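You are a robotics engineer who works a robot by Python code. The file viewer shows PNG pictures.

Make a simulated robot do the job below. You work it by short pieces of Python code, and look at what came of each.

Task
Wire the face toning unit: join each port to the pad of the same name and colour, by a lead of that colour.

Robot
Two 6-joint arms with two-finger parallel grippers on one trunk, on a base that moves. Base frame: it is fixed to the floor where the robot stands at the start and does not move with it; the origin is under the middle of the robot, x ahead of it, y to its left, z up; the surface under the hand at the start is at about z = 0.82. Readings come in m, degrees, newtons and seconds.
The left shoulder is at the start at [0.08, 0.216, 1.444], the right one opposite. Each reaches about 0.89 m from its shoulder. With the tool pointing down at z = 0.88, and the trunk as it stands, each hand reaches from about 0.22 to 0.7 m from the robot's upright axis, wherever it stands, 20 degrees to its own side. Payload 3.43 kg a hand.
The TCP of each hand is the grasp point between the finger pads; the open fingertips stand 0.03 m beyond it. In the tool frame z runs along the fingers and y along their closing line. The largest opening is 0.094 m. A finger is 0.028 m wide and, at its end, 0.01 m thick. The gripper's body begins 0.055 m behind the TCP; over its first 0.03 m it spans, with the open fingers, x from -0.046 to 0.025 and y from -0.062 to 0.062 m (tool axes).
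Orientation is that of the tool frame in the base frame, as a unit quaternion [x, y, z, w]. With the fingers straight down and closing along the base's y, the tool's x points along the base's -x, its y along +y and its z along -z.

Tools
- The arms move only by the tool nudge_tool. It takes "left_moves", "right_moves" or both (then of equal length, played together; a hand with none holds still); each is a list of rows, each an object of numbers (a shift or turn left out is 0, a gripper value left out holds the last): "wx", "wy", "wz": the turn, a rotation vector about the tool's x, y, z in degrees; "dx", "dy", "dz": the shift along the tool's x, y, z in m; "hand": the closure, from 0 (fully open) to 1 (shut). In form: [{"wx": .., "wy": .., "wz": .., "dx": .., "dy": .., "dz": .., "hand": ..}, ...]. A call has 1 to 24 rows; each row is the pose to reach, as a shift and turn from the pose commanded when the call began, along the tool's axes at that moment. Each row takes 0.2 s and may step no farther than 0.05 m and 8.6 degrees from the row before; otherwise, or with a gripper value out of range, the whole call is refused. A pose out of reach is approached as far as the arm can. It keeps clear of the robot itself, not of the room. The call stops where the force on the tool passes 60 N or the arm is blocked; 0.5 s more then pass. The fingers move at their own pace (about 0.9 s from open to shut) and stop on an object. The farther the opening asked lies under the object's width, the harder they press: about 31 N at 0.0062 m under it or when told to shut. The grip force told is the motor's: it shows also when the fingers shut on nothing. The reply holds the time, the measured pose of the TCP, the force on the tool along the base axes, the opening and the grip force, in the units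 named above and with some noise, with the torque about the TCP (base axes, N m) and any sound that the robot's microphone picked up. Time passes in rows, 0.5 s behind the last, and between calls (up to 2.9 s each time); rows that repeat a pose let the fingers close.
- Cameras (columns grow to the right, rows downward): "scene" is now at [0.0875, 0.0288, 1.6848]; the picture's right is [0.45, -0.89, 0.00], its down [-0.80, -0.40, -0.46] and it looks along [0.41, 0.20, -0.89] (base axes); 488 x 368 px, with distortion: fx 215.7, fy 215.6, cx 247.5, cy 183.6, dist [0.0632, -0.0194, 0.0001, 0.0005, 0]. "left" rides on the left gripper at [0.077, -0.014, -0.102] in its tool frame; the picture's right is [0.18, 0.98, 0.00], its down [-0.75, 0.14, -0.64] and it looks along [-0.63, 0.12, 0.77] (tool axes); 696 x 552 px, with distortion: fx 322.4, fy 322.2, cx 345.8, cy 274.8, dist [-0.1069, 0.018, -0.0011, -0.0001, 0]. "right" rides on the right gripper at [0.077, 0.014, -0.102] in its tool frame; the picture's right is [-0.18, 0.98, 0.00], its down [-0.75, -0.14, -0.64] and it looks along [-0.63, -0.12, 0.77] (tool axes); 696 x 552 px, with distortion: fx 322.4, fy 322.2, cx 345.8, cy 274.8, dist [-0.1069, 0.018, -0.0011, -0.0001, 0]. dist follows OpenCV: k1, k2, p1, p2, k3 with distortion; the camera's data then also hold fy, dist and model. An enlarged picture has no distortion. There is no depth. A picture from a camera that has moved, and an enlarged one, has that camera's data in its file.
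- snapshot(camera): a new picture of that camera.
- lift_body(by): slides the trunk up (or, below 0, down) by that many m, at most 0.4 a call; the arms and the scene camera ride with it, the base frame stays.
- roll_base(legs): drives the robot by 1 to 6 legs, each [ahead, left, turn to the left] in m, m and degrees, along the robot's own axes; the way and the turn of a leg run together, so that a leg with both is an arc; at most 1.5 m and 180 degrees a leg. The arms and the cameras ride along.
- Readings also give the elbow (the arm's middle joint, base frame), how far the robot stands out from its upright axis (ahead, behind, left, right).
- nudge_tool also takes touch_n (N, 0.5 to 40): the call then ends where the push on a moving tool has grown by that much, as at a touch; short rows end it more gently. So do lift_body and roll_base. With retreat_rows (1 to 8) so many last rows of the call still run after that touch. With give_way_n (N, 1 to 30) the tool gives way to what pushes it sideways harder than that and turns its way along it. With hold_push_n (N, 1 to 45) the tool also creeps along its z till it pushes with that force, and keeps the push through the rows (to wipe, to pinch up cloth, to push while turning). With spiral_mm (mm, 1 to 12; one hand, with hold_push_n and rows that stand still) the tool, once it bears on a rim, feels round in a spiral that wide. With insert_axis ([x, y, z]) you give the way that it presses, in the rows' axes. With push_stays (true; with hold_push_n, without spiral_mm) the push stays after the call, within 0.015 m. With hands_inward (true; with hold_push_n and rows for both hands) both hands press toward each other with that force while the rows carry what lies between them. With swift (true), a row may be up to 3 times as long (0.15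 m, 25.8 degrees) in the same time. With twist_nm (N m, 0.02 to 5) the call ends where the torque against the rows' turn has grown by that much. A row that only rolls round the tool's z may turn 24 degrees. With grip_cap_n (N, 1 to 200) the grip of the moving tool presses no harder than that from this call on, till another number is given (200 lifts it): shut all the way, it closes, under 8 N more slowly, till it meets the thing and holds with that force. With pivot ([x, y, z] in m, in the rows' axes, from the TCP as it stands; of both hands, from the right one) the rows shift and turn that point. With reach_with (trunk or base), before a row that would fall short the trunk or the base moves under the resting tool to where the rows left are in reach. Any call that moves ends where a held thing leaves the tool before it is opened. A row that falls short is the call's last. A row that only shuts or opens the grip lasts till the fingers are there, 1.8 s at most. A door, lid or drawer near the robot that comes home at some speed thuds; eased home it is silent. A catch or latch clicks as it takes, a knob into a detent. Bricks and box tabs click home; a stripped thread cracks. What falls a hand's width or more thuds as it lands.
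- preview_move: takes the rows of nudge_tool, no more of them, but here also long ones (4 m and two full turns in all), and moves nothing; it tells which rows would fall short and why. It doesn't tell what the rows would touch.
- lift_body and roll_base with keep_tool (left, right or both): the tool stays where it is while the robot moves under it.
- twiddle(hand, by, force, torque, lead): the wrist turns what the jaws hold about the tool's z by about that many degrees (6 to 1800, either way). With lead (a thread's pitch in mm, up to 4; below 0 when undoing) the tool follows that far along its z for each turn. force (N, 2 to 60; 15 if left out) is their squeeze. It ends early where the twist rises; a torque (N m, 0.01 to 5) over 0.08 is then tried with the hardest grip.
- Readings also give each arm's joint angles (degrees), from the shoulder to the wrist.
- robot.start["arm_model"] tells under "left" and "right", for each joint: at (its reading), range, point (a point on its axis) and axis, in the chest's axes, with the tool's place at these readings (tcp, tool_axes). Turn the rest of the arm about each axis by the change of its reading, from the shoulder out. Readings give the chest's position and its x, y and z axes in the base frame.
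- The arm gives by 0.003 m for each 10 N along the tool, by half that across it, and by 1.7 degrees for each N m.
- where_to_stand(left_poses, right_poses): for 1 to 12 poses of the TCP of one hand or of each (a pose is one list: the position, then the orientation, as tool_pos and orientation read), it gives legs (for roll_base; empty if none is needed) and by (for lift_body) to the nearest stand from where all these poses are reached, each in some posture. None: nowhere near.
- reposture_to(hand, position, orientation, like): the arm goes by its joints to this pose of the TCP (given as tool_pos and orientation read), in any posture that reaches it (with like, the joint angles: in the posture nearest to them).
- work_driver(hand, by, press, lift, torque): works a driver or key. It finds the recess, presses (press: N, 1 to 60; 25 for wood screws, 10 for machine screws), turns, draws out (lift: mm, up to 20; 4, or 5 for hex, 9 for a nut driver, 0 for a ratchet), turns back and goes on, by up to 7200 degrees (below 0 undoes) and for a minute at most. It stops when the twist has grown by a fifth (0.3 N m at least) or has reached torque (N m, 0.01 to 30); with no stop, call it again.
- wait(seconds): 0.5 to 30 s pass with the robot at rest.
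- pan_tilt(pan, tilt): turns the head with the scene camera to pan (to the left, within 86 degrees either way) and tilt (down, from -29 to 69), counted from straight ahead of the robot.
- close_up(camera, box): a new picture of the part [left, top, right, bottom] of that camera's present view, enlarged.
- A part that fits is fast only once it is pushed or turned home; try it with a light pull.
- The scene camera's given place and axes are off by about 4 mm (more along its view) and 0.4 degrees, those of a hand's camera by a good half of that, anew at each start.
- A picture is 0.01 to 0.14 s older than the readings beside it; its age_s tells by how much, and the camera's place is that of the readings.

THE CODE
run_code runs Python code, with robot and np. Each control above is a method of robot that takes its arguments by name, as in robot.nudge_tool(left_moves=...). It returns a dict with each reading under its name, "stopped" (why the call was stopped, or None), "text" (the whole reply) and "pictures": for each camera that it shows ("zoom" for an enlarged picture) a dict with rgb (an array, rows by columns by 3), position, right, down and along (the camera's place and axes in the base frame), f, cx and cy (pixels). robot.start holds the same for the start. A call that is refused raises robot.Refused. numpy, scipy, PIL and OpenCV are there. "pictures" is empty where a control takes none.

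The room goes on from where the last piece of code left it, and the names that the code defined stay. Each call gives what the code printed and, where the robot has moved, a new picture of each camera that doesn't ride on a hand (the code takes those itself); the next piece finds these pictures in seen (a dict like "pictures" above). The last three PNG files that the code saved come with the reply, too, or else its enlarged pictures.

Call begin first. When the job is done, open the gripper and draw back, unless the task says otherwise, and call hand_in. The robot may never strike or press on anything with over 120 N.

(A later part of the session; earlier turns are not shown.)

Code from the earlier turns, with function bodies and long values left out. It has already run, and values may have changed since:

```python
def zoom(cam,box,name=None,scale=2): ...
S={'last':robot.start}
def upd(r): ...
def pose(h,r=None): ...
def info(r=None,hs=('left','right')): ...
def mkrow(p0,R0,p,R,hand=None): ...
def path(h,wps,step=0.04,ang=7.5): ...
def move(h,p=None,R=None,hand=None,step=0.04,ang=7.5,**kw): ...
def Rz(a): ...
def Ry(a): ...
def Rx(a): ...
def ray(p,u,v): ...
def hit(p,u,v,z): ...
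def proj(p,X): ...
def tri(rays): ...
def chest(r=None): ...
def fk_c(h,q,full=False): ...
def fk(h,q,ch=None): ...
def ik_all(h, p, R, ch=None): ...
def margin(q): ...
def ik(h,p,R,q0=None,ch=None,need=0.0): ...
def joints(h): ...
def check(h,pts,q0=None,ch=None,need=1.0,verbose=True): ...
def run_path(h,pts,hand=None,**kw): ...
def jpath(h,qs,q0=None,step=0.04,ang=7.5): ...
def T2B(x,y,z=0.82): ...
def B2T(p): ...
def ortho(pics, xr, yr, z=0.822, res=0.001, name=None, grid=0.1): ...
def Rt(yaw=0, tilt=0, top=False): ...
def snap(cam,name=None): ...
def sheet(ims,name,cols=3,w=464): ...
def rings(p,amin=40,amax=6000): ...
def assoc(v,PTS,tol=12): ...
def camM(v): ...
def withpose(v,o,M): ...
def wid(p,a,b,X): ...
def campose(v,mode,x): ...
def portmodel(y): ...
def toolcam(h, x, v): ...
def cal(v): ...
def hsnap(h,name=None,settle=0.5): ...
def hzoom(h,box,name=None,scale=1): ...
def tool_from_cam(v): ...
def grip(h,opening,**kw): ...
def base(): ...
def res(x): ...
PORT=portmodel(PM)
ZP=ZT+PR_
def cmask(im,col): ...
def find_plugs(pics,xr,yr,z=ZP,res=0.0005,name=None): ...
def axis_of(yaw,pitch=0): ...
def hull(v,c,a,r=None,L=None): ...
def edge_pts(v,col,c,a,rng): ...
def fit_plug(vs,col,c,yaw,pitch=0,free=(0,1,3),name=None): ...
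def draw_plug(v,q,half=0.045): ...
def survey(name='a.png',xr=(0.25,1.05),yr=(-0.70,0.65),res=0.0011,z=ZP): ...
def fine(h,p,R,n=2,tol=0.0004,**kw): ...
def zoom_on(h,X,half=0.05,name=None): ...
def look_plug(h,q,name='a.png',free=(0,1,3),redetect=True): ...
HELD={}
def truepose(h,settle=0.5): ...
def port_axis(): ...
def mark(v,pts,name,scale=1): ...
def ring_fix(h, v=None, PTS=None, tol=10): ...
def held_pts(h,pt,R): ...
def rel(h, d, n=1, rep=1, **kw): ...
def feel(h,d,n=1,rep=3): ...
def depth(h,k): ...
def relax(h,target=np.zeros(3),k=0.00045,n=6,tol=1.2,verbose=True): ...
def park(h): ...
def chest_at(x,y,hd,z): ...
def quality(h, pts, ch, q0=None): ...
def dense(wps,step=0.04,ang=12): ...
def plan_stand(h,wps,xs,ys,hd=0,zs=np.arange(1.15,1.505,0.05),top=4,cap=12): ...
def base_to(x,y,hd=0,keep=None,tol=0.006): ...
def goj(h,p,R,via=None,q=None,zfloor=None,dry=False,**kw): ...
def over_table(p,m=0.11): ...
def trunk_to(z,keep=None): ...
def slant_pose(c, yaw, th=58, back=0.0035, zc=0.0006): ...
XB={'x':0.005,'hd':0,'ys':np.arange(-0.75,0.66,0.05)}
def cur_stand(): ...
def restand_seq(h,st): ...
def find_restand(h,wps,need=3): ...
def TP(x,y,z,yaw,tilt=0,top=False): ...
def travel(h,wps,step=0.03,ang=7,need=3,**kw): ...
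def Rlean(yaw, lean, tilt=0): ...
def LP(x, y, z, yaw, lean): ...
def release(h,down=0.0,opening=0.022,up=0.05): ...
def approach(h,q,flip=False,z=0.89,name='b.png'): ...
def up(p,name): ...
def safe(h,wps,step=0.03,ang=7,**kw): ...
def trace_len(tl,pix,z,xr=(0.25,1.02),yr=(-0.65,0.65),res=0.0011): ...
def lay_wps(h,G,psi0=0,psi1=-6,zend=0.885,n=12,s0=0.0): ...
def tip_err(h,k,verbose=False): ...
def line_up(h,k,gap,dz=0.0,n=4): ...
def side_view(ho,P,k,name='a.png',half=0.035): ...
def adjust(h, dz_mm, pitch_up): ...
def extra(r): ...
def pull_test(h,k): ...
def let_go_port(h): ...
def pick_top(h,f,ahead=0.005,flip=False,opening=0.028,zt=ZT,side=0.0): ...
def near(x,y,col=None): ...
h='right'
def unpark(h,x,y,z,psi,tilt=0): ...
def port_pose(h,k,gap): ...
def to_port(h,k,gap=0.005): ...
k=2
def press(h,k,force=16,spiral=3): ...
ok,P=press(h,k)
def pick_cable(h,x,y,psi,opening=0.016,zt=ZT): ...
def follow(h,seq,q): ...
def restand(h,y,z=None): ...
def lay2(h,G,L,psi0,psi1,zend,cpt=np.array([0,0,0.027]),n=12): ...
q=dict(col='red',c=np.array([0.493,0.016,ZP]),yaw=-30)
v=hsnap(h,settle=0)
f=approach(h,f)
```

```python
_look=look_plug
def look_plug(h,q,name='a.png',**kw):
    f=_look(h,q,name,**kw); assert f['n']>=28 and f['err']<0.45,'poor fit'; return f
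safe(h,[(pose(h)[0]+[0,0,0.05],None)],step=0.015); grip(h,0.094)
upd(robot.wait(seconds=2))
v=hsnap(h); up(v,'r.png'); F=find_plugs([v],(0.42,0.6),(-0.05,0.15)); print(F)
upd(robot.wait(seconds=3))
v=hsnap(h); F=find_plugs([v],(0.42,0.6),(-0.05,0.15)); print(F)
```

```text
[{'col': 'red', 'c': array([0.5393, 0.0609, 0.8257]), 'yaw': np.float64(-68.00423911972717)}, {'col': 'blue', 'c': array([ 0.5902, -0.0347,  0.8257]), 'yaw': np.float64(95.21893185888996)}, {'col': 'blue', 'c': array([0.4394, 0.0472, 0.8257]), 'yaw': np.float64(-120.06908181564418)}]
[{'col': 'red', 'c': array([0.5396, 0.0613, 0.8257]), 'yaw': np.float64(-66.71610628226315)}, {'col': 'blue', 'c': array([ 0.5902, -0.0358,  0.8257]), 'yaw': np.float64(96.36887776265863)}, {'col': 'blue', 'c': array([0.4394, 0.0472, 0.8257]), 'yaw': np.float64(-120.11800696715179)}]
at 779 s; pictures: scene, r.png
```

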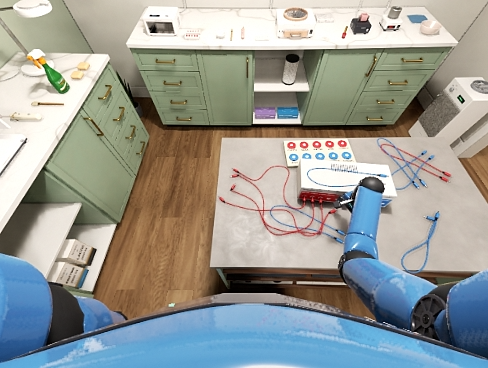

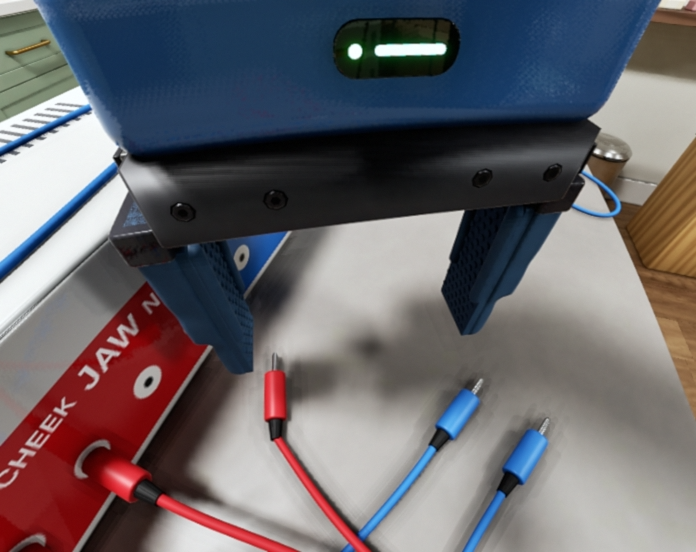

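```python
A=B2T(hit(v,290,460,0.826)); B=B2T(hit(v,318,502,0.826)); C=B2T(hit(v,358,545,0.827)); print(A,B,C,B2T(hit(v,240,537,0.85)))
psi=np.degrees(np.arctan2((A-C)[1],(A-C)[0])); print(psi)
```

```text
[ 0.5234 -0.4021  0.826 ] [ 0.6066 -0.6314  0.826 ] [ 0.832  -1.1511  0.827 ] [ 0.4557 -0.9683  0.85  ]
112.38917683470841
at 779 s; pictures: none, as the robot has not moved
```

```python
def hitu(v,u,w,z):
    H_,W_=v['rgb'].shape[:2]; return B2T(hit(v,W_-1-u,H_-1-w,z))
A=hitu(v,290,460,0.826); B=hitu(v,318,502,0.826); C=hitu(v,358,545,0.827); print(A,B,C,hitu(v,240,537,0.85))
psi=np.degrees(np.arctan2((A-C)[1],(A-C)[0])); print(psi)
```

```text
[0.5197 0.091  0.826 ] [0.5011 0.1051 0.826 ] [0.4794 0.1171 0.827 ] [0.5243 0.1255 0.85  ]
-32.95333806524001
at 779 s; pictures: none, as the robot has not moved
```

```python
grip(h,0.014)
travel(h,[TP(0.498,0.10,0.92,-33)])
pick_cable(h,0.503,0.104,-33,opening=0.013)
safe(h,[(pose(h)[0]+[0,0,0.02]-axis_of(0)*0.015,None)],step=0.01)
travel(h,[TP(0.46,0.06,0.88,-60),TP(0.465,-0.02,0.865,-85),TP(0.465,-0.03,0.853,-85)],step=0.015)
grip(h,0.02); safe(h,[(pose(h)[0]+[0,0,0.05],None)],step=0.015); grip(h,0.07)
upd(robot.wait(seconds=5))
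v=hsnap(h); up(v,'r.png'); F=find_plugs([v],(0.38,0.56),(-0.16,0.0)); print(F)
```

```text
touch True z 0.8501
open 0.0029
[{'col': 'red', 'c': array([ 0.4858, -0.022 ,  0.8257]), 'yaw': np.float64(91.26038609171567)}]
at 805 s; pictures: scene, r.png
```

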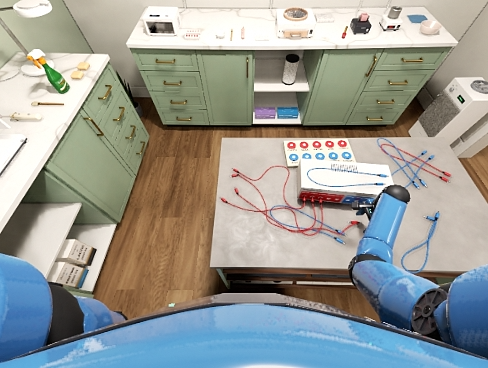

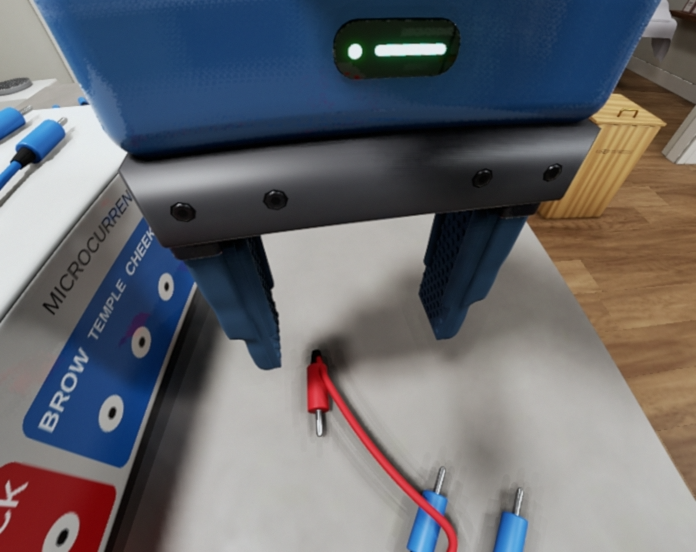

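```python
for uv in [(318,352),(340,402),(365,440),(400,478),(440,515)]: print(uv,hitu(v,*uv,0.826),hitu(v,*uv,0.835))
G=hitu(v,365,440,0.832); Rl=hitu(v,318,352,0.826)
pick_cable(h,G[0],G[1],-65,opening=0.018)
rel(h,[0,0,0.003],rep=0)
d0=(G-Rl)[:2]; W=[]
for a in (25,50,75,100):
    d=(Rz(a)@np.r_[d0,0])[:2]*(1+a/400); W.append(TP(Rl[0]+d[0],Rl[1]+d[1],0.853,-65+a))
travel(h,W,step=0.008,ang=5)
v=hsnap(h); up(v,'r.png')
```

```text
(318, 352) [ 0.4856 -0.0424  0.826 ] [ 0.4851 -0.0378  0.835 ]
(340, 402) [ 0.4748 -0.0108  0.826 ] [ 0.4748 -0.0078  0.835 ]
(365, 440) [0.4636 0.0104 0.826 ] [0.4642 0.0123 0.835 ]
(400, 478) [0.4488 0.0299 0.826 ] [0.4502 0.0309 0.835 ]
(440, 515) [0.4331 0.0479 0.826 ] [0.4352 0.0479 0.835 ]
touch True z 0.8529
open 0.0028
at 821 s; pictures: scene, r.png
```

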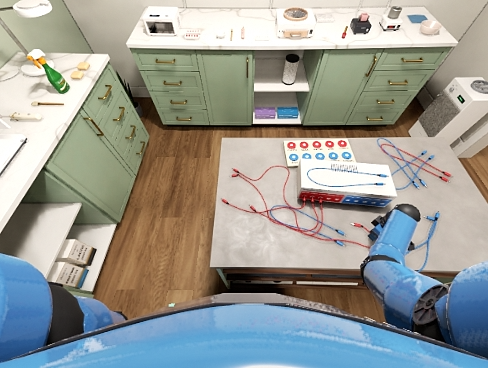

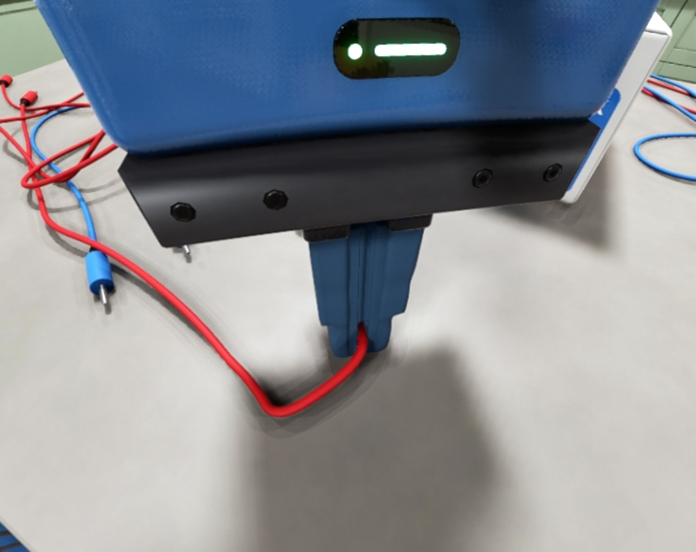

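```python
grip(h,0.02); safe(h,[(pose(h)[0]+[0,0,0.05],None)],step=0.015); grip(h,0.07)
travel(h,[TP(0.47,-0.03,0.92,60)])
upd(robot.wait(seconds=4))
v=hsnap(h); up(v,'r.png'); F=find_plugs([v],(0.40,0.56),(-0.1,0.04)); print(F)
```

```text
[{'col': 'red', 'c': array([ 0.4481, -0.0809,  0.8257]), 'yaw': np.float64(-136.105074721922)}]
at 830 s; pictures: scene, r.png
```

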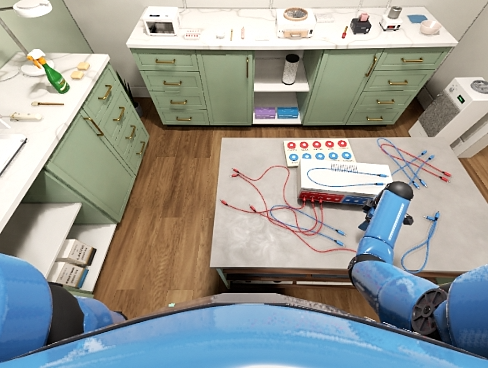

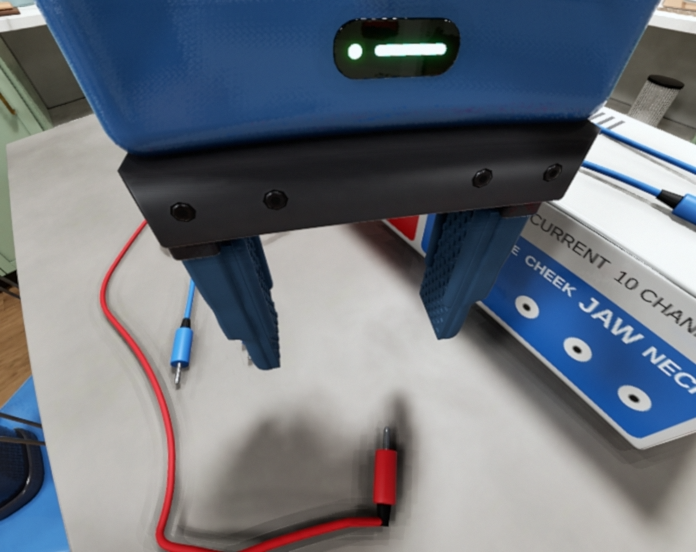

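```python
q=dict(F[0],yaw=F[0]['yaw']+180)
f=approach(h,q)
assert pick_top(h,f,ahead=0.0045)
safe(h,[(pose(h)[0]+[0,0,0.06],None)],step=0.015)
travel(h,[TP(0.47,0.02,0.92,10),TP(0.53,0.086,0.90,-6)],step=0.02)
k=3; P=to_port(h,k)
goj('left',*TP(0.50,0.40,0.97,-85,30),via=[[20,10,0,100,0,-108,0]],zfloor=0.94)
safe('left',[TP(0.515,0.29,0.925,-85,30)])
P=line_up(h,k,0.005,n=1)
zs_=side_view('left',P,k)
```

```text
plug red [ 0.4471 -0.0818  0.8257] yaw 43.2 pitch 0.0 n 63 err 0.18
touch True z 0.8495 Fz 0.8
in hand c [-0.0059  0.0001  0.0237] axis [-1.     -0.0009  0.    ] open 0.0105 g 31.0 F [0.23, -0.56, 0.63]
 tip [-20.   -2.   -0.3] rings 5 fix [ 1.2 -2.2 -0.8]
 tip [-4.5  0.7  1.4] rings 5 fix [ 0.9 -2.1 -0.5]
 tip [-4.9 -0.4 -1. ] rings 5 fix [ 1.8 -1.8 -0.1]
 tip [-4.8 -0.6 -0.8] rings 5 fix [ 0.9 -1.6 -0.6]
q [-23.  13.   0.  82.  27. -81. -63.] zmin 0.970
 tip [-4.8 -0.4 -0.5] rings 5 fix [ 0.7 -1.5 -0.5]
ring fix mm (table) [ 0.3109 -0.1126  0.1123] rings [3, 4] rms 0.18 px
at 859 s; pictures: scene, b.png, a.png
```

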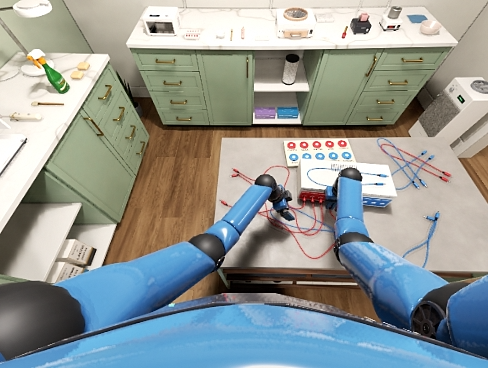

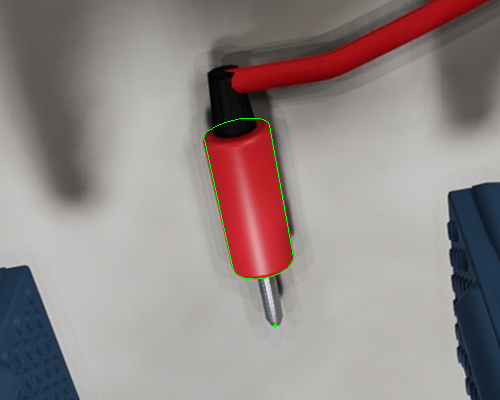

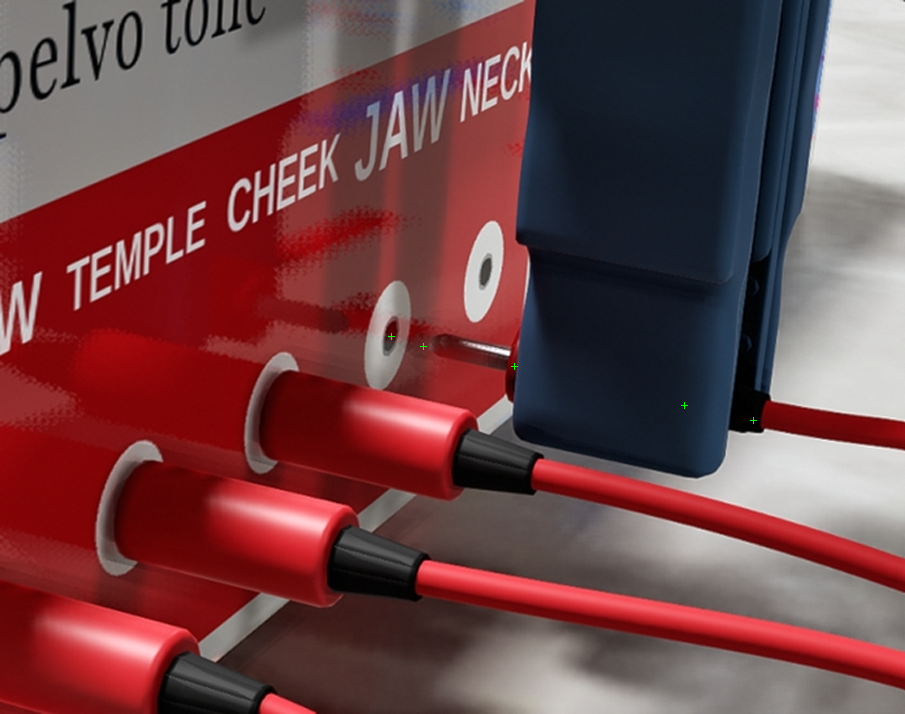

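```python
HELD[h]['c'][0]+=0.0013; adjust(h,0.7,0)
ok,P=press(h,k); assert ok
print(pull_test(h,k)); let_go_port(h)
upd(robot.wait(seconds=0.5))
z=zoom_on('left',PORT[k],half=0.05); up(z,'b.png')
safe('left',[TP(0.48,0.42,0.98,-60,20)]); park('left'); park('right')
tl=survey('a.png',xr=(0.25,0.85),yr=(-0.15,0.65),res=0.0008)
PLG=find_plugs(tl,(0.3,0.85),(-0.15,0.62),res=0.0007); print(PLG)
```

```text
['the right tool went since the first touch: [0.0069, 0.0016, 0.0011]', 'heard: snap', 'stopped in row 6 (right hand): it sank and bears again, or is held from two sides; the commanded pose is now the measured one'] [-6.6, -2.0, 4.0]
depth [14.1 -0.8 -0.8] 4 fix [ 0.8 -1.5 -0.3]
pull 3.5 N, depth 14.1 -> 13.6 []
True
[{'col': 'red', 'c': array([0.7693, 0.5194, 0.8257]), 'yaw': np.float64(51.02126650898468)}, {'col': 'red', 'c': array([0.7371, 0.5235, 0.8257]), 'yaw': np.float64(102.89356816294449)}, {'col': 'red', 'c': array([0.5794, 0.5698, 0.8257]), 'yaw': np.float64(52.17302348903661)}, {'col': 'red', 'c': array([0.5517, 0.4326, 0.8257]), 'yaw': np.float64(38.91105022943994)}, {'col': 'blue', 'c': array([0.8443, 0.2055, 0.8257]), 'yaw': np.float64(90.36707735916534)}, {'col': 'blue', 'c': array([0.8468, 0.0633, 0.8257]), 'yaw': np.float64(-90.6187382157691)}, {'col': 'blue', 'c': array([0.4369, 0.0857, 0.8257]), 'yaw': np.float64(129.3224902513837)}]
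at 884 s; pictures: scene, b.png, a.png
```

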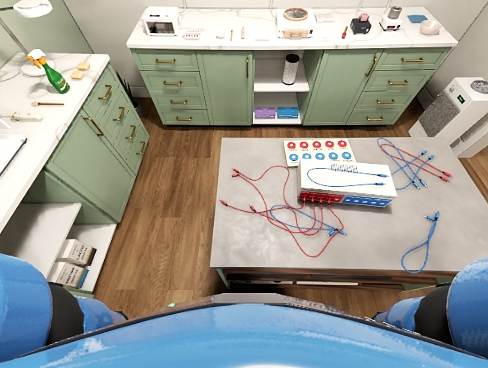

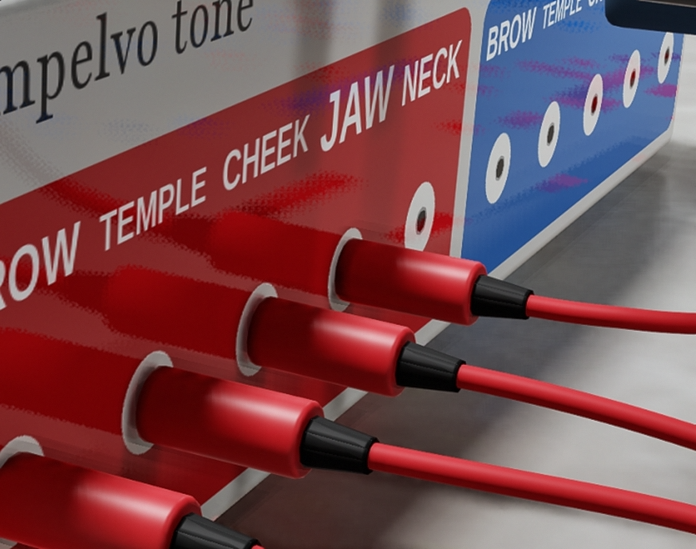

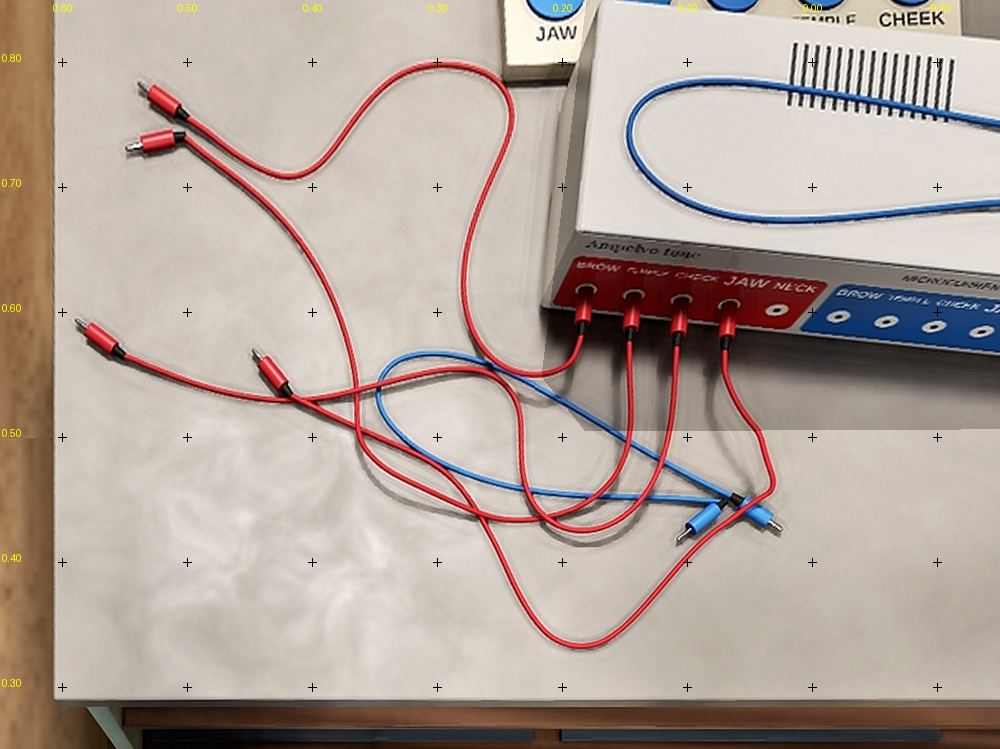

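```python
def restage(h,q,wps,flip=False,down=0.002):
    f=approach(h,q,flip=flip)
    r=pick_top(h,f,ahead=0.0,flip=flip,opening=0.026)
    if not r:
        print('closing from here'); r=grip(h,0); upd(robot.wait(seconds=0.5)); assert 0.008<S['last'][h+'_opening']<0.013
    safe(h,[(pose(h)[0]+[0,0,0.03],None)],step=0.015)
    travel(h,wps,step=0.02)
    release(h,down)
q=near(0.552,0.433)
unpark(h,0.52,0.40,0.97,q['yaw'])
restage(h,q,[LP(0.60,0.42,0.90,40,0),LP(0.685,0.44,0.85,75,10),LP(0.685,0.52,0.833,95,10)])
v=hsnap(h); up(v,'r.png')
```

```text
{'col': 'red', 'c': array([0.5517, 0.4326, 0.8257]), 'yaw': np.float64(38.91105022943994)}
q [-21.  17.   0.  82.  -0. -98. -18.] zmin 0.970
plug red [0.5534 0.433  0.8257] yaw 37.8 pitch 0.0 n 63 err 0.20
touch True z 0.8542 Fz 1.4
too high
closing from here
restand y 0.60 z 1.40 margin 12 for 3 of 3 wps
BASE STOPPED stopped in leg 1: the robot was blocked (the scanner: something stands in the base's way); the commanded pose is now the measured one
base [0.0094 0.524  0.2   ]
Traceback (most recent call last):
  File "code86", line 12, in <module>
    restage(h,q,[LP(0.60,0.42,0.90,40,0),LP(0.685,0.44,0.85,75,10),LP(0.685,0.52,0.833,95,10)])
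    ~~~~~~~^^^^^^^^^^^^^^^^^^^^^^^^^^^^^^^^^^^^^^^^^^^^^^^^^^^^^^^^^^^^^^^^^^^^^^^^^^^^^^^^^^^^
  File "code86", line 8, in restage
    travel(h,wps,step=0.02)
    ~~~~~~^^^^^^^^^^^^^^^^^
  File "code49", line 19, in travel
    if r and r['stopped']: raise RuntimeError('base stopped')
                           ^^^^^^^^^^^^^^^^^^^^^^^^^^^^^^^^^^
RuntimeError: base stopped
at 905 s; pictures: scene, b.png
```

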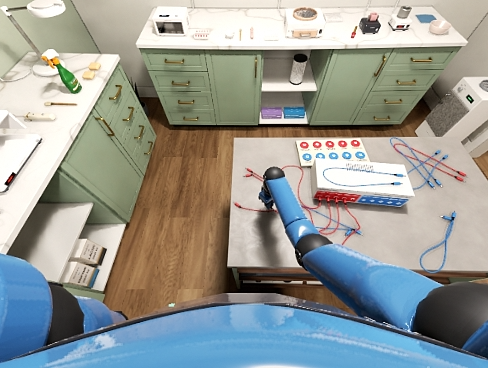

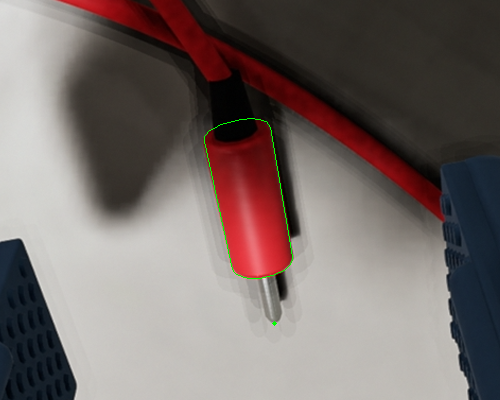

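```python
info(); print(S['last']['stands out'])
vl=hsnap('left','l.png')
upd(robot.pan_tilt(pan=80,tilt=60)); s1=snap('scene','a.png')
upd(robot.pan_tilt(pan=0,tilt=58))
```

```text
t=905.2 stopped=stopped in leg 1: the robot was blocked (the scanner: something stands in the base's way); the commanded pose is now the measured one
 left p=[-0.2481, 1.1343, 1.0229] q=[0.808, -0.588, -0.019, -0.012] F=[0.5, 0.1, 0.4] M=[0.01, -0.02, 0.0] open=0.0938 g=0.0 j=[91.9, 9.9, 0.0, 100.8, -0.1, -108.2, -0.3]
 right p=[0.4136, 0.5651, 0.8855] q=[-0.453, 0.891, -0.002, -0.001] F=[-0.1, 0.2, -0.1] M=[-0.02, 0.01, -0.03] open=0.0103 g=30.9 j=[-14.5, 22.5, 0.0, 57.9, -0.1, -80.4, -23.2]
[0.594, 0.358, 0.677, 0.349]
at 913 s; pictures: scene, l.png, a.png
```

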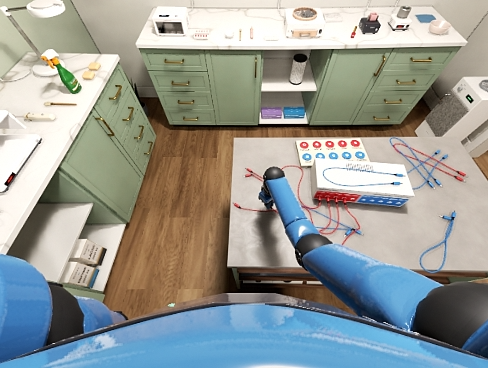

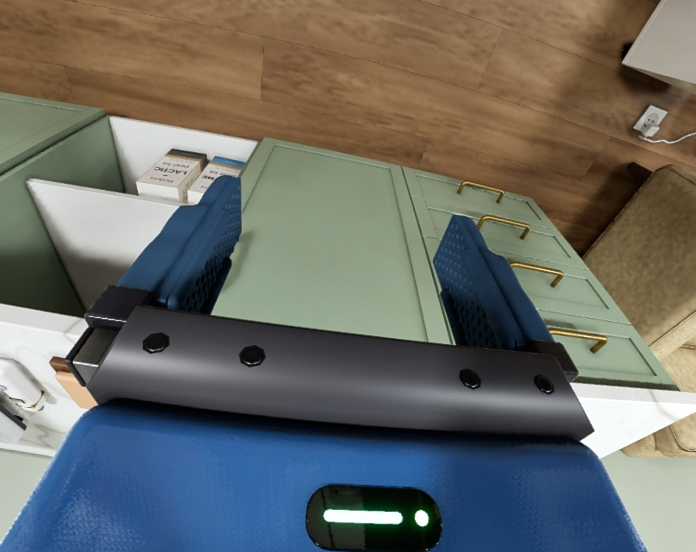

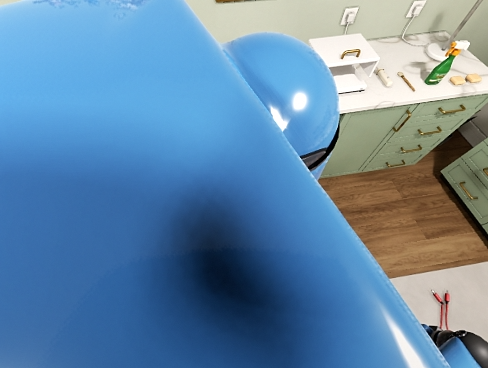

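```python
for n,uv in dict(caster=(628,48),cartcorner=(622,64),cabbase1=(265,137),cabbase2=(532,196),cab3=(103,109),plug=(650,120),chair=(635,163)).items(): print(n,[B2T(hit(vl,*uv,z)).round(2) for z in (0,0.1,0.4,0.8)])
print(S['last']['text'][-400:])
```

```text
caster [array([-0.77,  0.97,  0.  ]), array([-0.69,  0.98,  0.1 ]), array([-0.46,  1.01,  0.4 ]), array([-0.16,  1.05,  0.8 ])]
cartcorner [array([-0.78,  1.01,  0.  ]), array([-0.7 ,  1.02,  0.1 ]), array([-0.47,  1.03,  0.4 ]), array([-0.16,  1.06,  0.8 ])]
cabbase1 [array([0.29, 1.52, 0.  ]), array([0.27, 1.48, 0.1 ]), array([0.22, 1.36, 0.4 ]), array([0.14, 1.2 , 0.8 ])]
cabbase2 [array([-0.75,  1.51,  0.  ]), array([-0.68,  1.47,  0.1 ]), array([-0.45,  1.35,  0.4 ]), array([-0.15,  1.2 ,  0.8 ])]
cab3 [array([0.85, 1.52, 0.  ]), array([0.78, 1.48, 0.1 ]), array([0.58, 1.36, 0.4 ]), array([0.3, 1.2, 0.8])]
plug [array([-1.01,  1.12,  0.  ]), array([-0.91,  1.12,  0.1 ]), array([-0.62,  1.11,  0.4 ]), array([-0.22,  1.09,  0.8 ])]
chair [array([-1.08,  1.27,  0.  ]), array([-0.97,  1.26,  0.1 ]), array([-0.66,  1.2 ,  0.4 ]), array([-0.24,  1.13,  0.8 ])]
 angles: [-14.5, 22.5, 0.0, 57.9, -0.1, -80.4, -23.2]
right_elbow: [0.1505, 0.4105, 1.1803]
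trunk travel left (down, up): [-0.832, 0.008]
robot x, y, heading: [-0.1345, 0.5065, 16.1]
stands out: [0.594, 0.358, 0.677, 0.349]
chest position: [-0.1355, 0.5059, 1.4997]
chest axes: [[0.9607, 0.2777, -0.0002], [-0.2777, 0.9607, -0.0001], [0.0001, 0.0001, 1.0]]
head pan, tilt: [0.0, 57.9]
stops so far: 1
at 913 s; pictures: none, as the robot has not moved
```

```python
XB['ys']=np.arange(-0.5,0.46,0.05); XB['x']=0.0
travel(h,[LP(0.60,0.42,0.90,40,0),LP(0.685,0.44,0.85,75,12),LP(0.685,0.52,0.835,95,12)],step=0.02)
release(h,0.002)
v=hsnap(h); up(v,'r.png')
q=near(0.579,0.570)
restage(h,q,[LP(0.61,0.52,0.86,70,5),LP(0.635,0.49,0.84,90,5),LP(0.635,0.52,0.831,90,5)])
v=hsnap(h); up(v,'c.png')
```

```text
restand y 0.52 z 1.35 margin 6 for 3 of 3 wps
{'col': 'red', 'c': array([0.5794, 0.5698, 0.8257]), 'yaw': np.float64(52.17302348903661)}
plug red [0.5794 0.5698 0.8257] yaw 52.2 pitch 0.0 n 0 err 0.00
Traceback (most recent call last):
  File "code89", line 7, in <module>
    restage(h,q,[LP(0.61,0.52,0.86,70,5),LP(0.635,0.49,0.84,90,5),LP(0.635,0.52,0.831,90,5)])
    ~~~~~~~^^^^^^^^^^^^^^^^^^^^^^^^^^^^^^^^^^^^^^^^^^^^^^^^^^^^^^^^^^^^^^^^^^^^^^^^^^^^^^^^^^
  File "code86", line 3, in restage
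    f=approach(h,q,flip=flip)
  File "code52", line 13, in approach
    return look_plug(h,q,name)
  File "code78", line 4, in look_plug
    f=_look(h,q,name,**kw); assert f['n']>=28 and f['err']<0.45,'poor fit'; return f
                                   ^^^^^^^^^^^^^^^^^^^^^^^^^^^^
AssertionError: poor fit
at 927 s; pictures: scene, r.png, b.png
```

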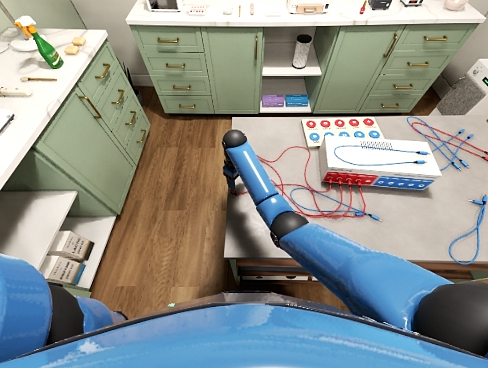

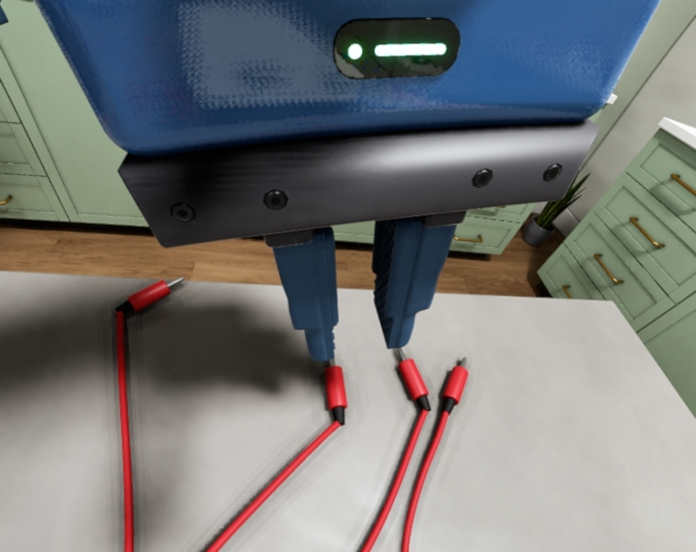

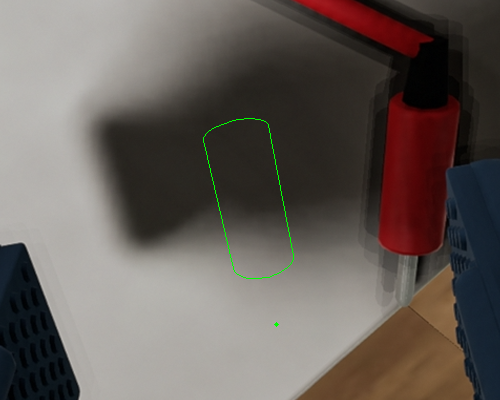

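```python
def refind(h,q,r=0.09):
    grip(h,0.094); v=hsnap(h); c=q['c']
    F=[o for o in find_plugs([v],(c[0]-r,c[0]+r),(c[1]-r,c[1]+r),z=c[2]) if o['col']==q['col']]
    for o in F: print(o)
    o=min(F,key=lambda o:np.linalg.norm(o['c']-c)); o['yaw']=q['yaw']+(o['yaw']-q['yaw']+90)%180-90
    return o
q=refind(h,q)
restage(h,q,[LP(0.58,0.52,0.86,60,5),LP(0.63,0.48,0.84,90,5),LP(0.63,0.51,0.831,90,5)])
trunk_to(1.45); park(h)
base_to(0.0,0.2)
tl=survey('a.png',xr=(0.25,0.85),yr=(-0.15,0.65),res=0.0008)
PLG=find_plugs(tl,(0.3,0.85),(-0.15,0.62),res=0.0007)
```

```text
{'col': 'red', 'c': array([0.5573, 0.5894, 0.8257]), 'yaw': np.float64(43.25991673055457)}
plug red [0.5563 0.588  0.8257] yaw 42.5 pitch 0.0 n 62 err 0.21
touch True z 0.8502 Fz 1.1
in hand c [-0.0001 -0.0006  0.0245] axis [-1.      0.0002  0.0002] open 0.0105 g 31.0 F [-0.57, 0.4, 0.89]
base [-0.0044  0.2002 -0.1   ]
at 957 s; pictures: scene, b.png, a.png
```

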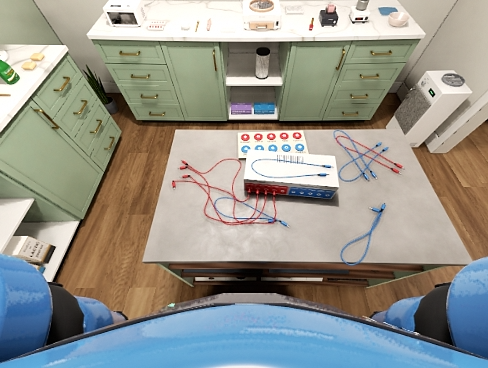

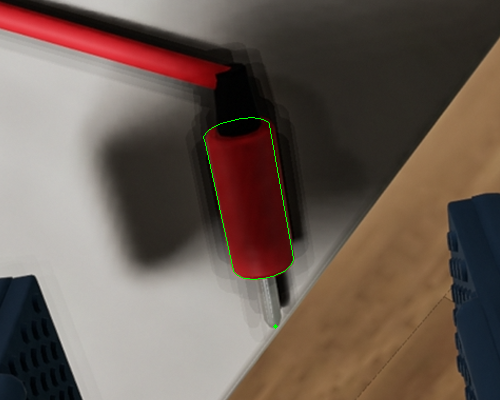

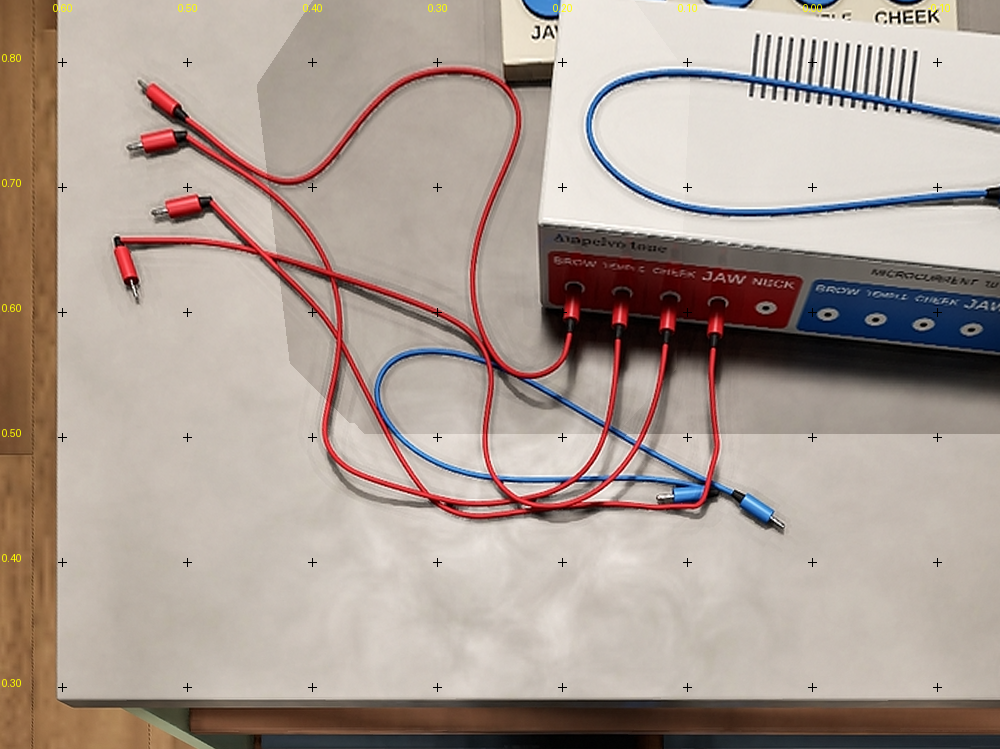

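```python
import inspect
base_to(0.0,-0.15)
grip(h,0.094)
unpark(h,0.50,-0.41,0.95,-30)
v=hsnap(h); up(v,'r.png')
F=find_plugs([v],(0.42,0.58),(-0.5,-0.32),name='a.png'); print(F)
```

```text
base [ 0.0031 -0.1596 -0.2   ]
q [   5.   11.    0.   96.    0. -107.   25.] zmin 0.950
[{'col': 'blue', 'c': array([ 0.5272, -0.3912,  0.8257]), 'yaw': np.float64(-35.38842874971814)}, {'col': 'blue', 'c': array([ 0.5128, -0.3536,  0.8257]), 'yaw': np.float64(68.04443683606253)}]
at 966 s; pictures: scene, r.png, a.png
```

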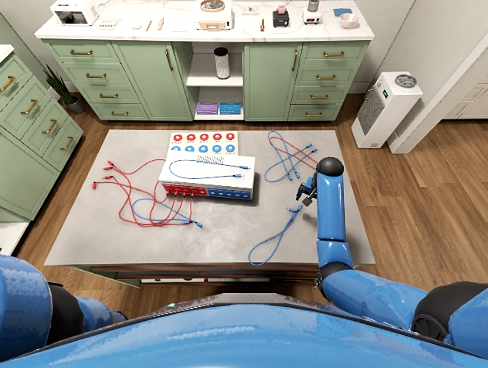

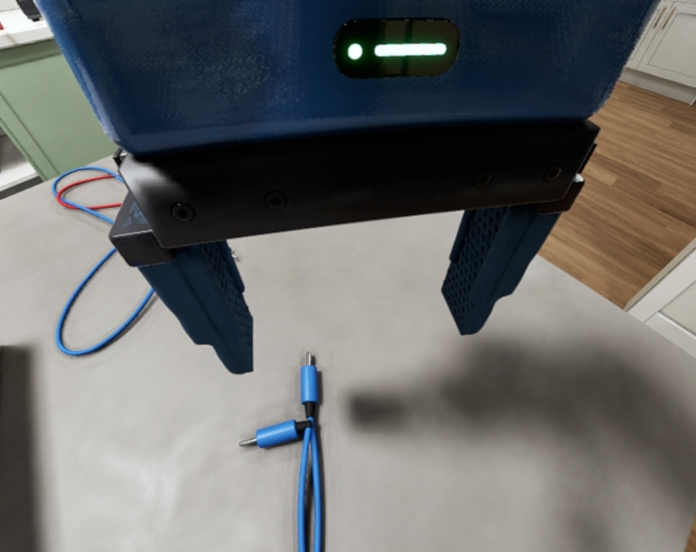

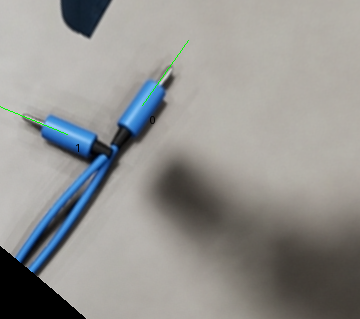

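```python
_pick=pick_top
def pick_top(h,f,**kw):
    r=_pick(h,f,**kw)
    if r and not kw.get('flip'): HELD[h]['c'][2]=0.0238
    return r
f=approach(h,F[0])
assert pick_top(h,f,ahead=0.0065)
safe(h,[(pose(h)[0]+[0,0,0.05],None)],step=0.015)
travel(h,[TP(0.52,-0.38,1.0,-25,12),TP(0.52,-0.38,1.15,-10,48),TP(0.53,-0.38,1.33,0,75),TP(0.53,-0.42,1.50,0,85),TP(0.55,-0.52,1.56,0,85)],step=0.015)
upd(robot.wait(seconds=6))
W=lay_wps(h,[(0.575,-0.53),(0.565,-0.43),(0.48,-0.34),(0.42,-0.20),(0.43,-0.07),(0.52,-0.005)])
travel(h,W[:3],step=0.008); travel(h,W[3:],step=0.015)
k=5; P=to_port(h,k)
v=hsnap(h); up(v,'r.png')
```

```text
plug blue [ 0.5252 -0.3907  0.8257] yaw -35.3 pitch 0.0 n 60 err 0.05
touch True z 0.8496 Fz 0.8
in hand c [-0.0071 -0.0003  0.0239] axis [-1.     -0.0023  0.0026] open 0.0107 g 31.2 F [-0.32, 0.27, 0.71]
restand y 0.15 z 1.50 margin 27 for 5 of 5 wps
base [-0.0009  0.1415 -0.1   ]
ground length 0.631
restand y 0.40 z 1.50 margin 19 for 10 of 10 wps
base [-0.001   0.4071 -0.2   ]
 tip [-20.2  -1.1  -0.2] rings 4 fix [ 1.  -0.5 -0.2]
 tip [-5.   0.5  0.3] rings 4 fix [ 0.5 -0.3  0.5]
at 1035 s; pictures: scene, b.png, r.png
```

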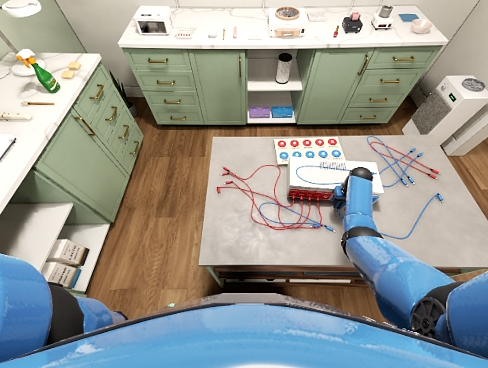

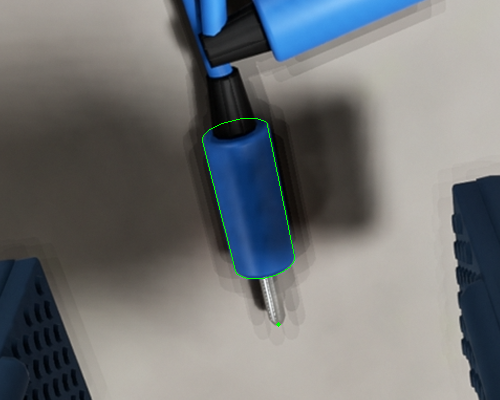

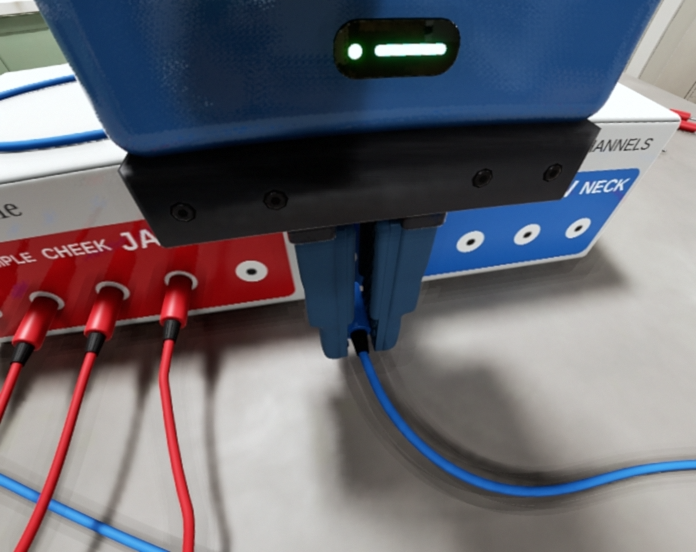

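```python
def seat(h,k):
    ok,P=press(h,k); assert ok,'no snap'
    assert pull_test(h,k); let_go_port(h)
    grip(h,0.06); upd(robot.wait(seconds=0.5))
    z=zoom_on(h,PORT[k],half=0.06); up(z,'b.png')
seat(h,k)
park(h); base_to(0.0,0.0)
tl=survey('a.png',xr=(0.25,1.02),yr=(-0.65,0.45),res=0.001)
PLG=find_plugs(tl,(0.3,1.0),(-0.66,0.45),res=0.0007)
```

```text
['the right tool went since the first touch: [0.0068, 0.0018, 0.001]', 'heard: snap', 'stops so far: 1', 'stopped in row 6 (right hand): it sank and bears again, or is held from two sides; the commanded pose is now the measured one'] [-1.7, -2.5, 2.7]
depth [14.8 -0.1  0.2] 4 fix [ 0.8 -0.8 -0. ]
pull 3.7 N, depth 14.8 -> 14.8 ['stops so far: 1']
base [-0.0007 -0.0039  0.3   ]
at 1055 s; pictures: scene, b.png, a.png
```

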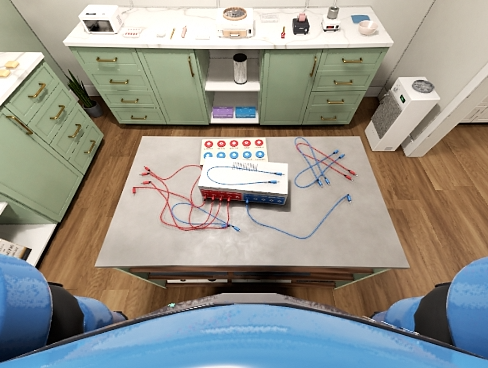

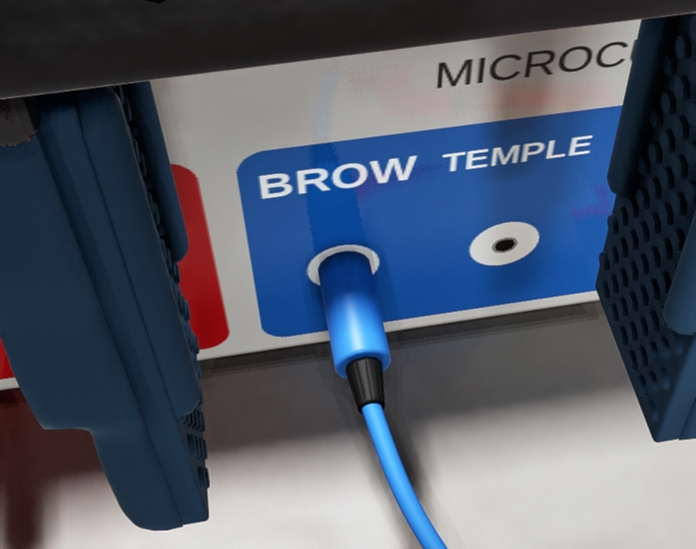

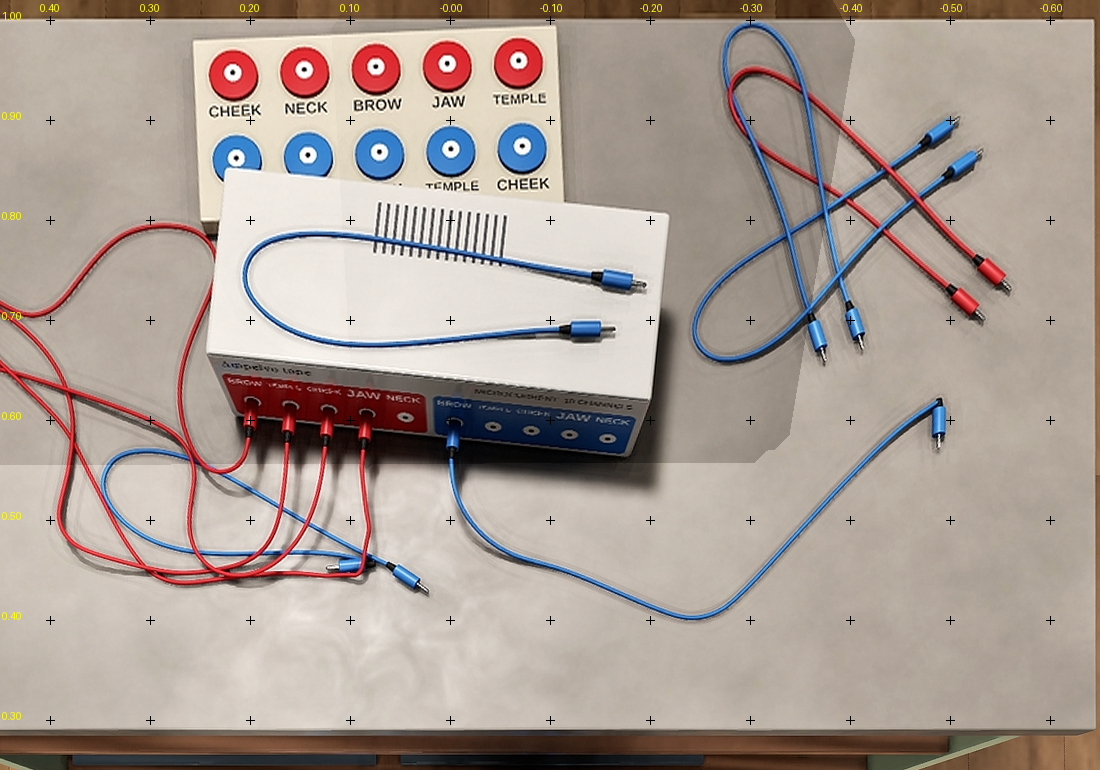

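```python
q=near(0.44,0.043,'blue'); q['yaw']=-127
base_to(0.0,0.15)
unpark(h,0.43,0.03,0.97,-120)
f=approach(h,q)
assert pick_top(h,f,ahead=0.0065)
safe(h,[(pose(h)[0]+[0,0,0.012],None)],step=0.01)
travel(h,[TP(0.40,-0.05,0.87,-105),TP(0.37,-0.25,0.92,-90),TP(0.38,-0.42,0.97,-80,5)],step=0.012)
z=zoom('scene',[180,160,340,280],'a.png',1.8)
```

```text
{'col': 'blue', 'c': array([0.4449, 0.0453, 0.8257]), 'yaw': np.float64(-123.00147842921797)}
base [0.0054 0.1494 0.    ]
q [ -15.    0.    0.  103.    0. -103.  135.] zmin 0.970
plug blue [0.4454 0.0474 0.8257] yaw -124.0 pitch 0.0 n 63 err 0.21
touch True z 0.8500 Fz 1.0
in hand c [-0.0067  0.0006  0.0242] axis [-1.      0.0013  0.002 ] open 0.0106 g 31.3 F [0.83, -0.56, 0.94]
at 1081 s; pictures: scene, b.png, a.png
```

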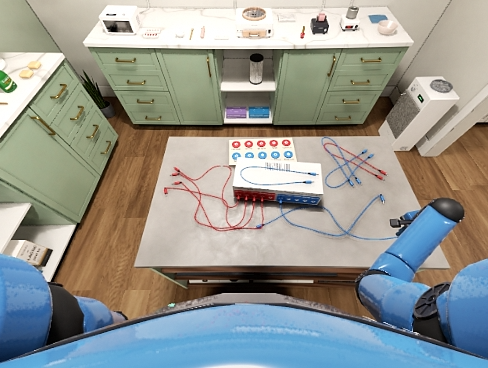

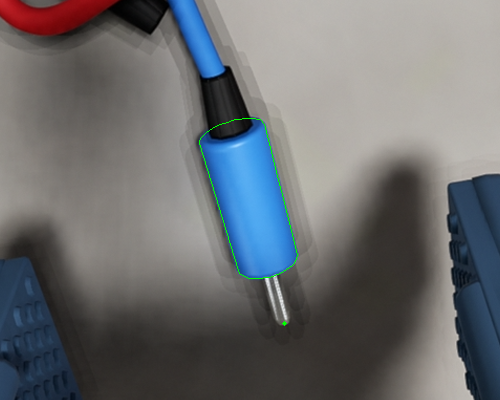

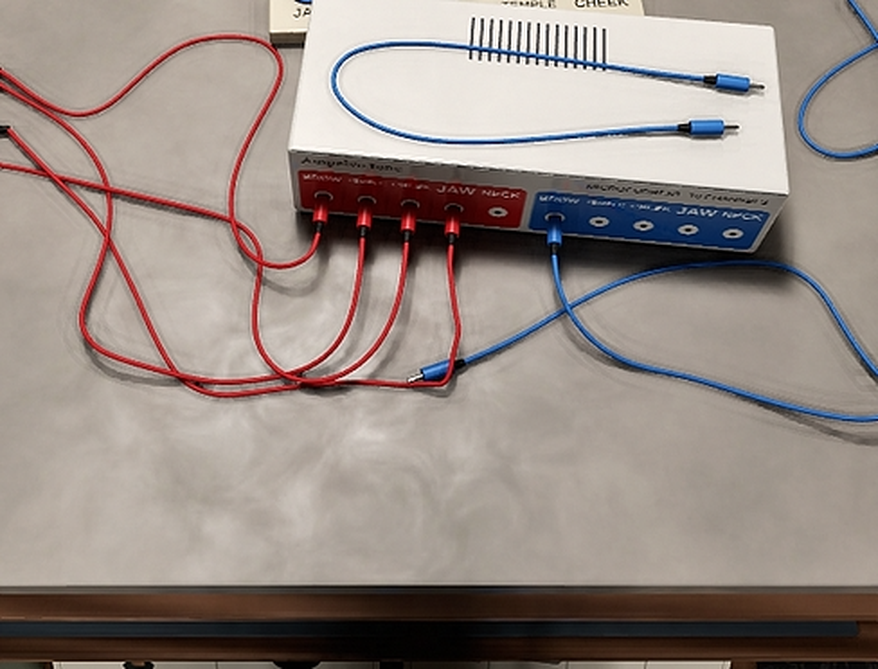

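```python
travel(h,[TP(0.47,-0.55,1.08,-60,30),TP(0.52,-0.58,1.22,-30,55)],step=0.012)
z=zoom('scene',[220,160,400,295],'b.png',1.6)
travel(h,[TP(0.54,-0.52,1.38,0,78),TP(0.56,-0.44,1.56,0,85)],step=0.012)
upd(robot.wait(seconds=5))
z=zoom('scene',[220,140,420,290],'a.png',1.6)
```

```text
at 1100 s; pictures: scene, b.png, a.png
```

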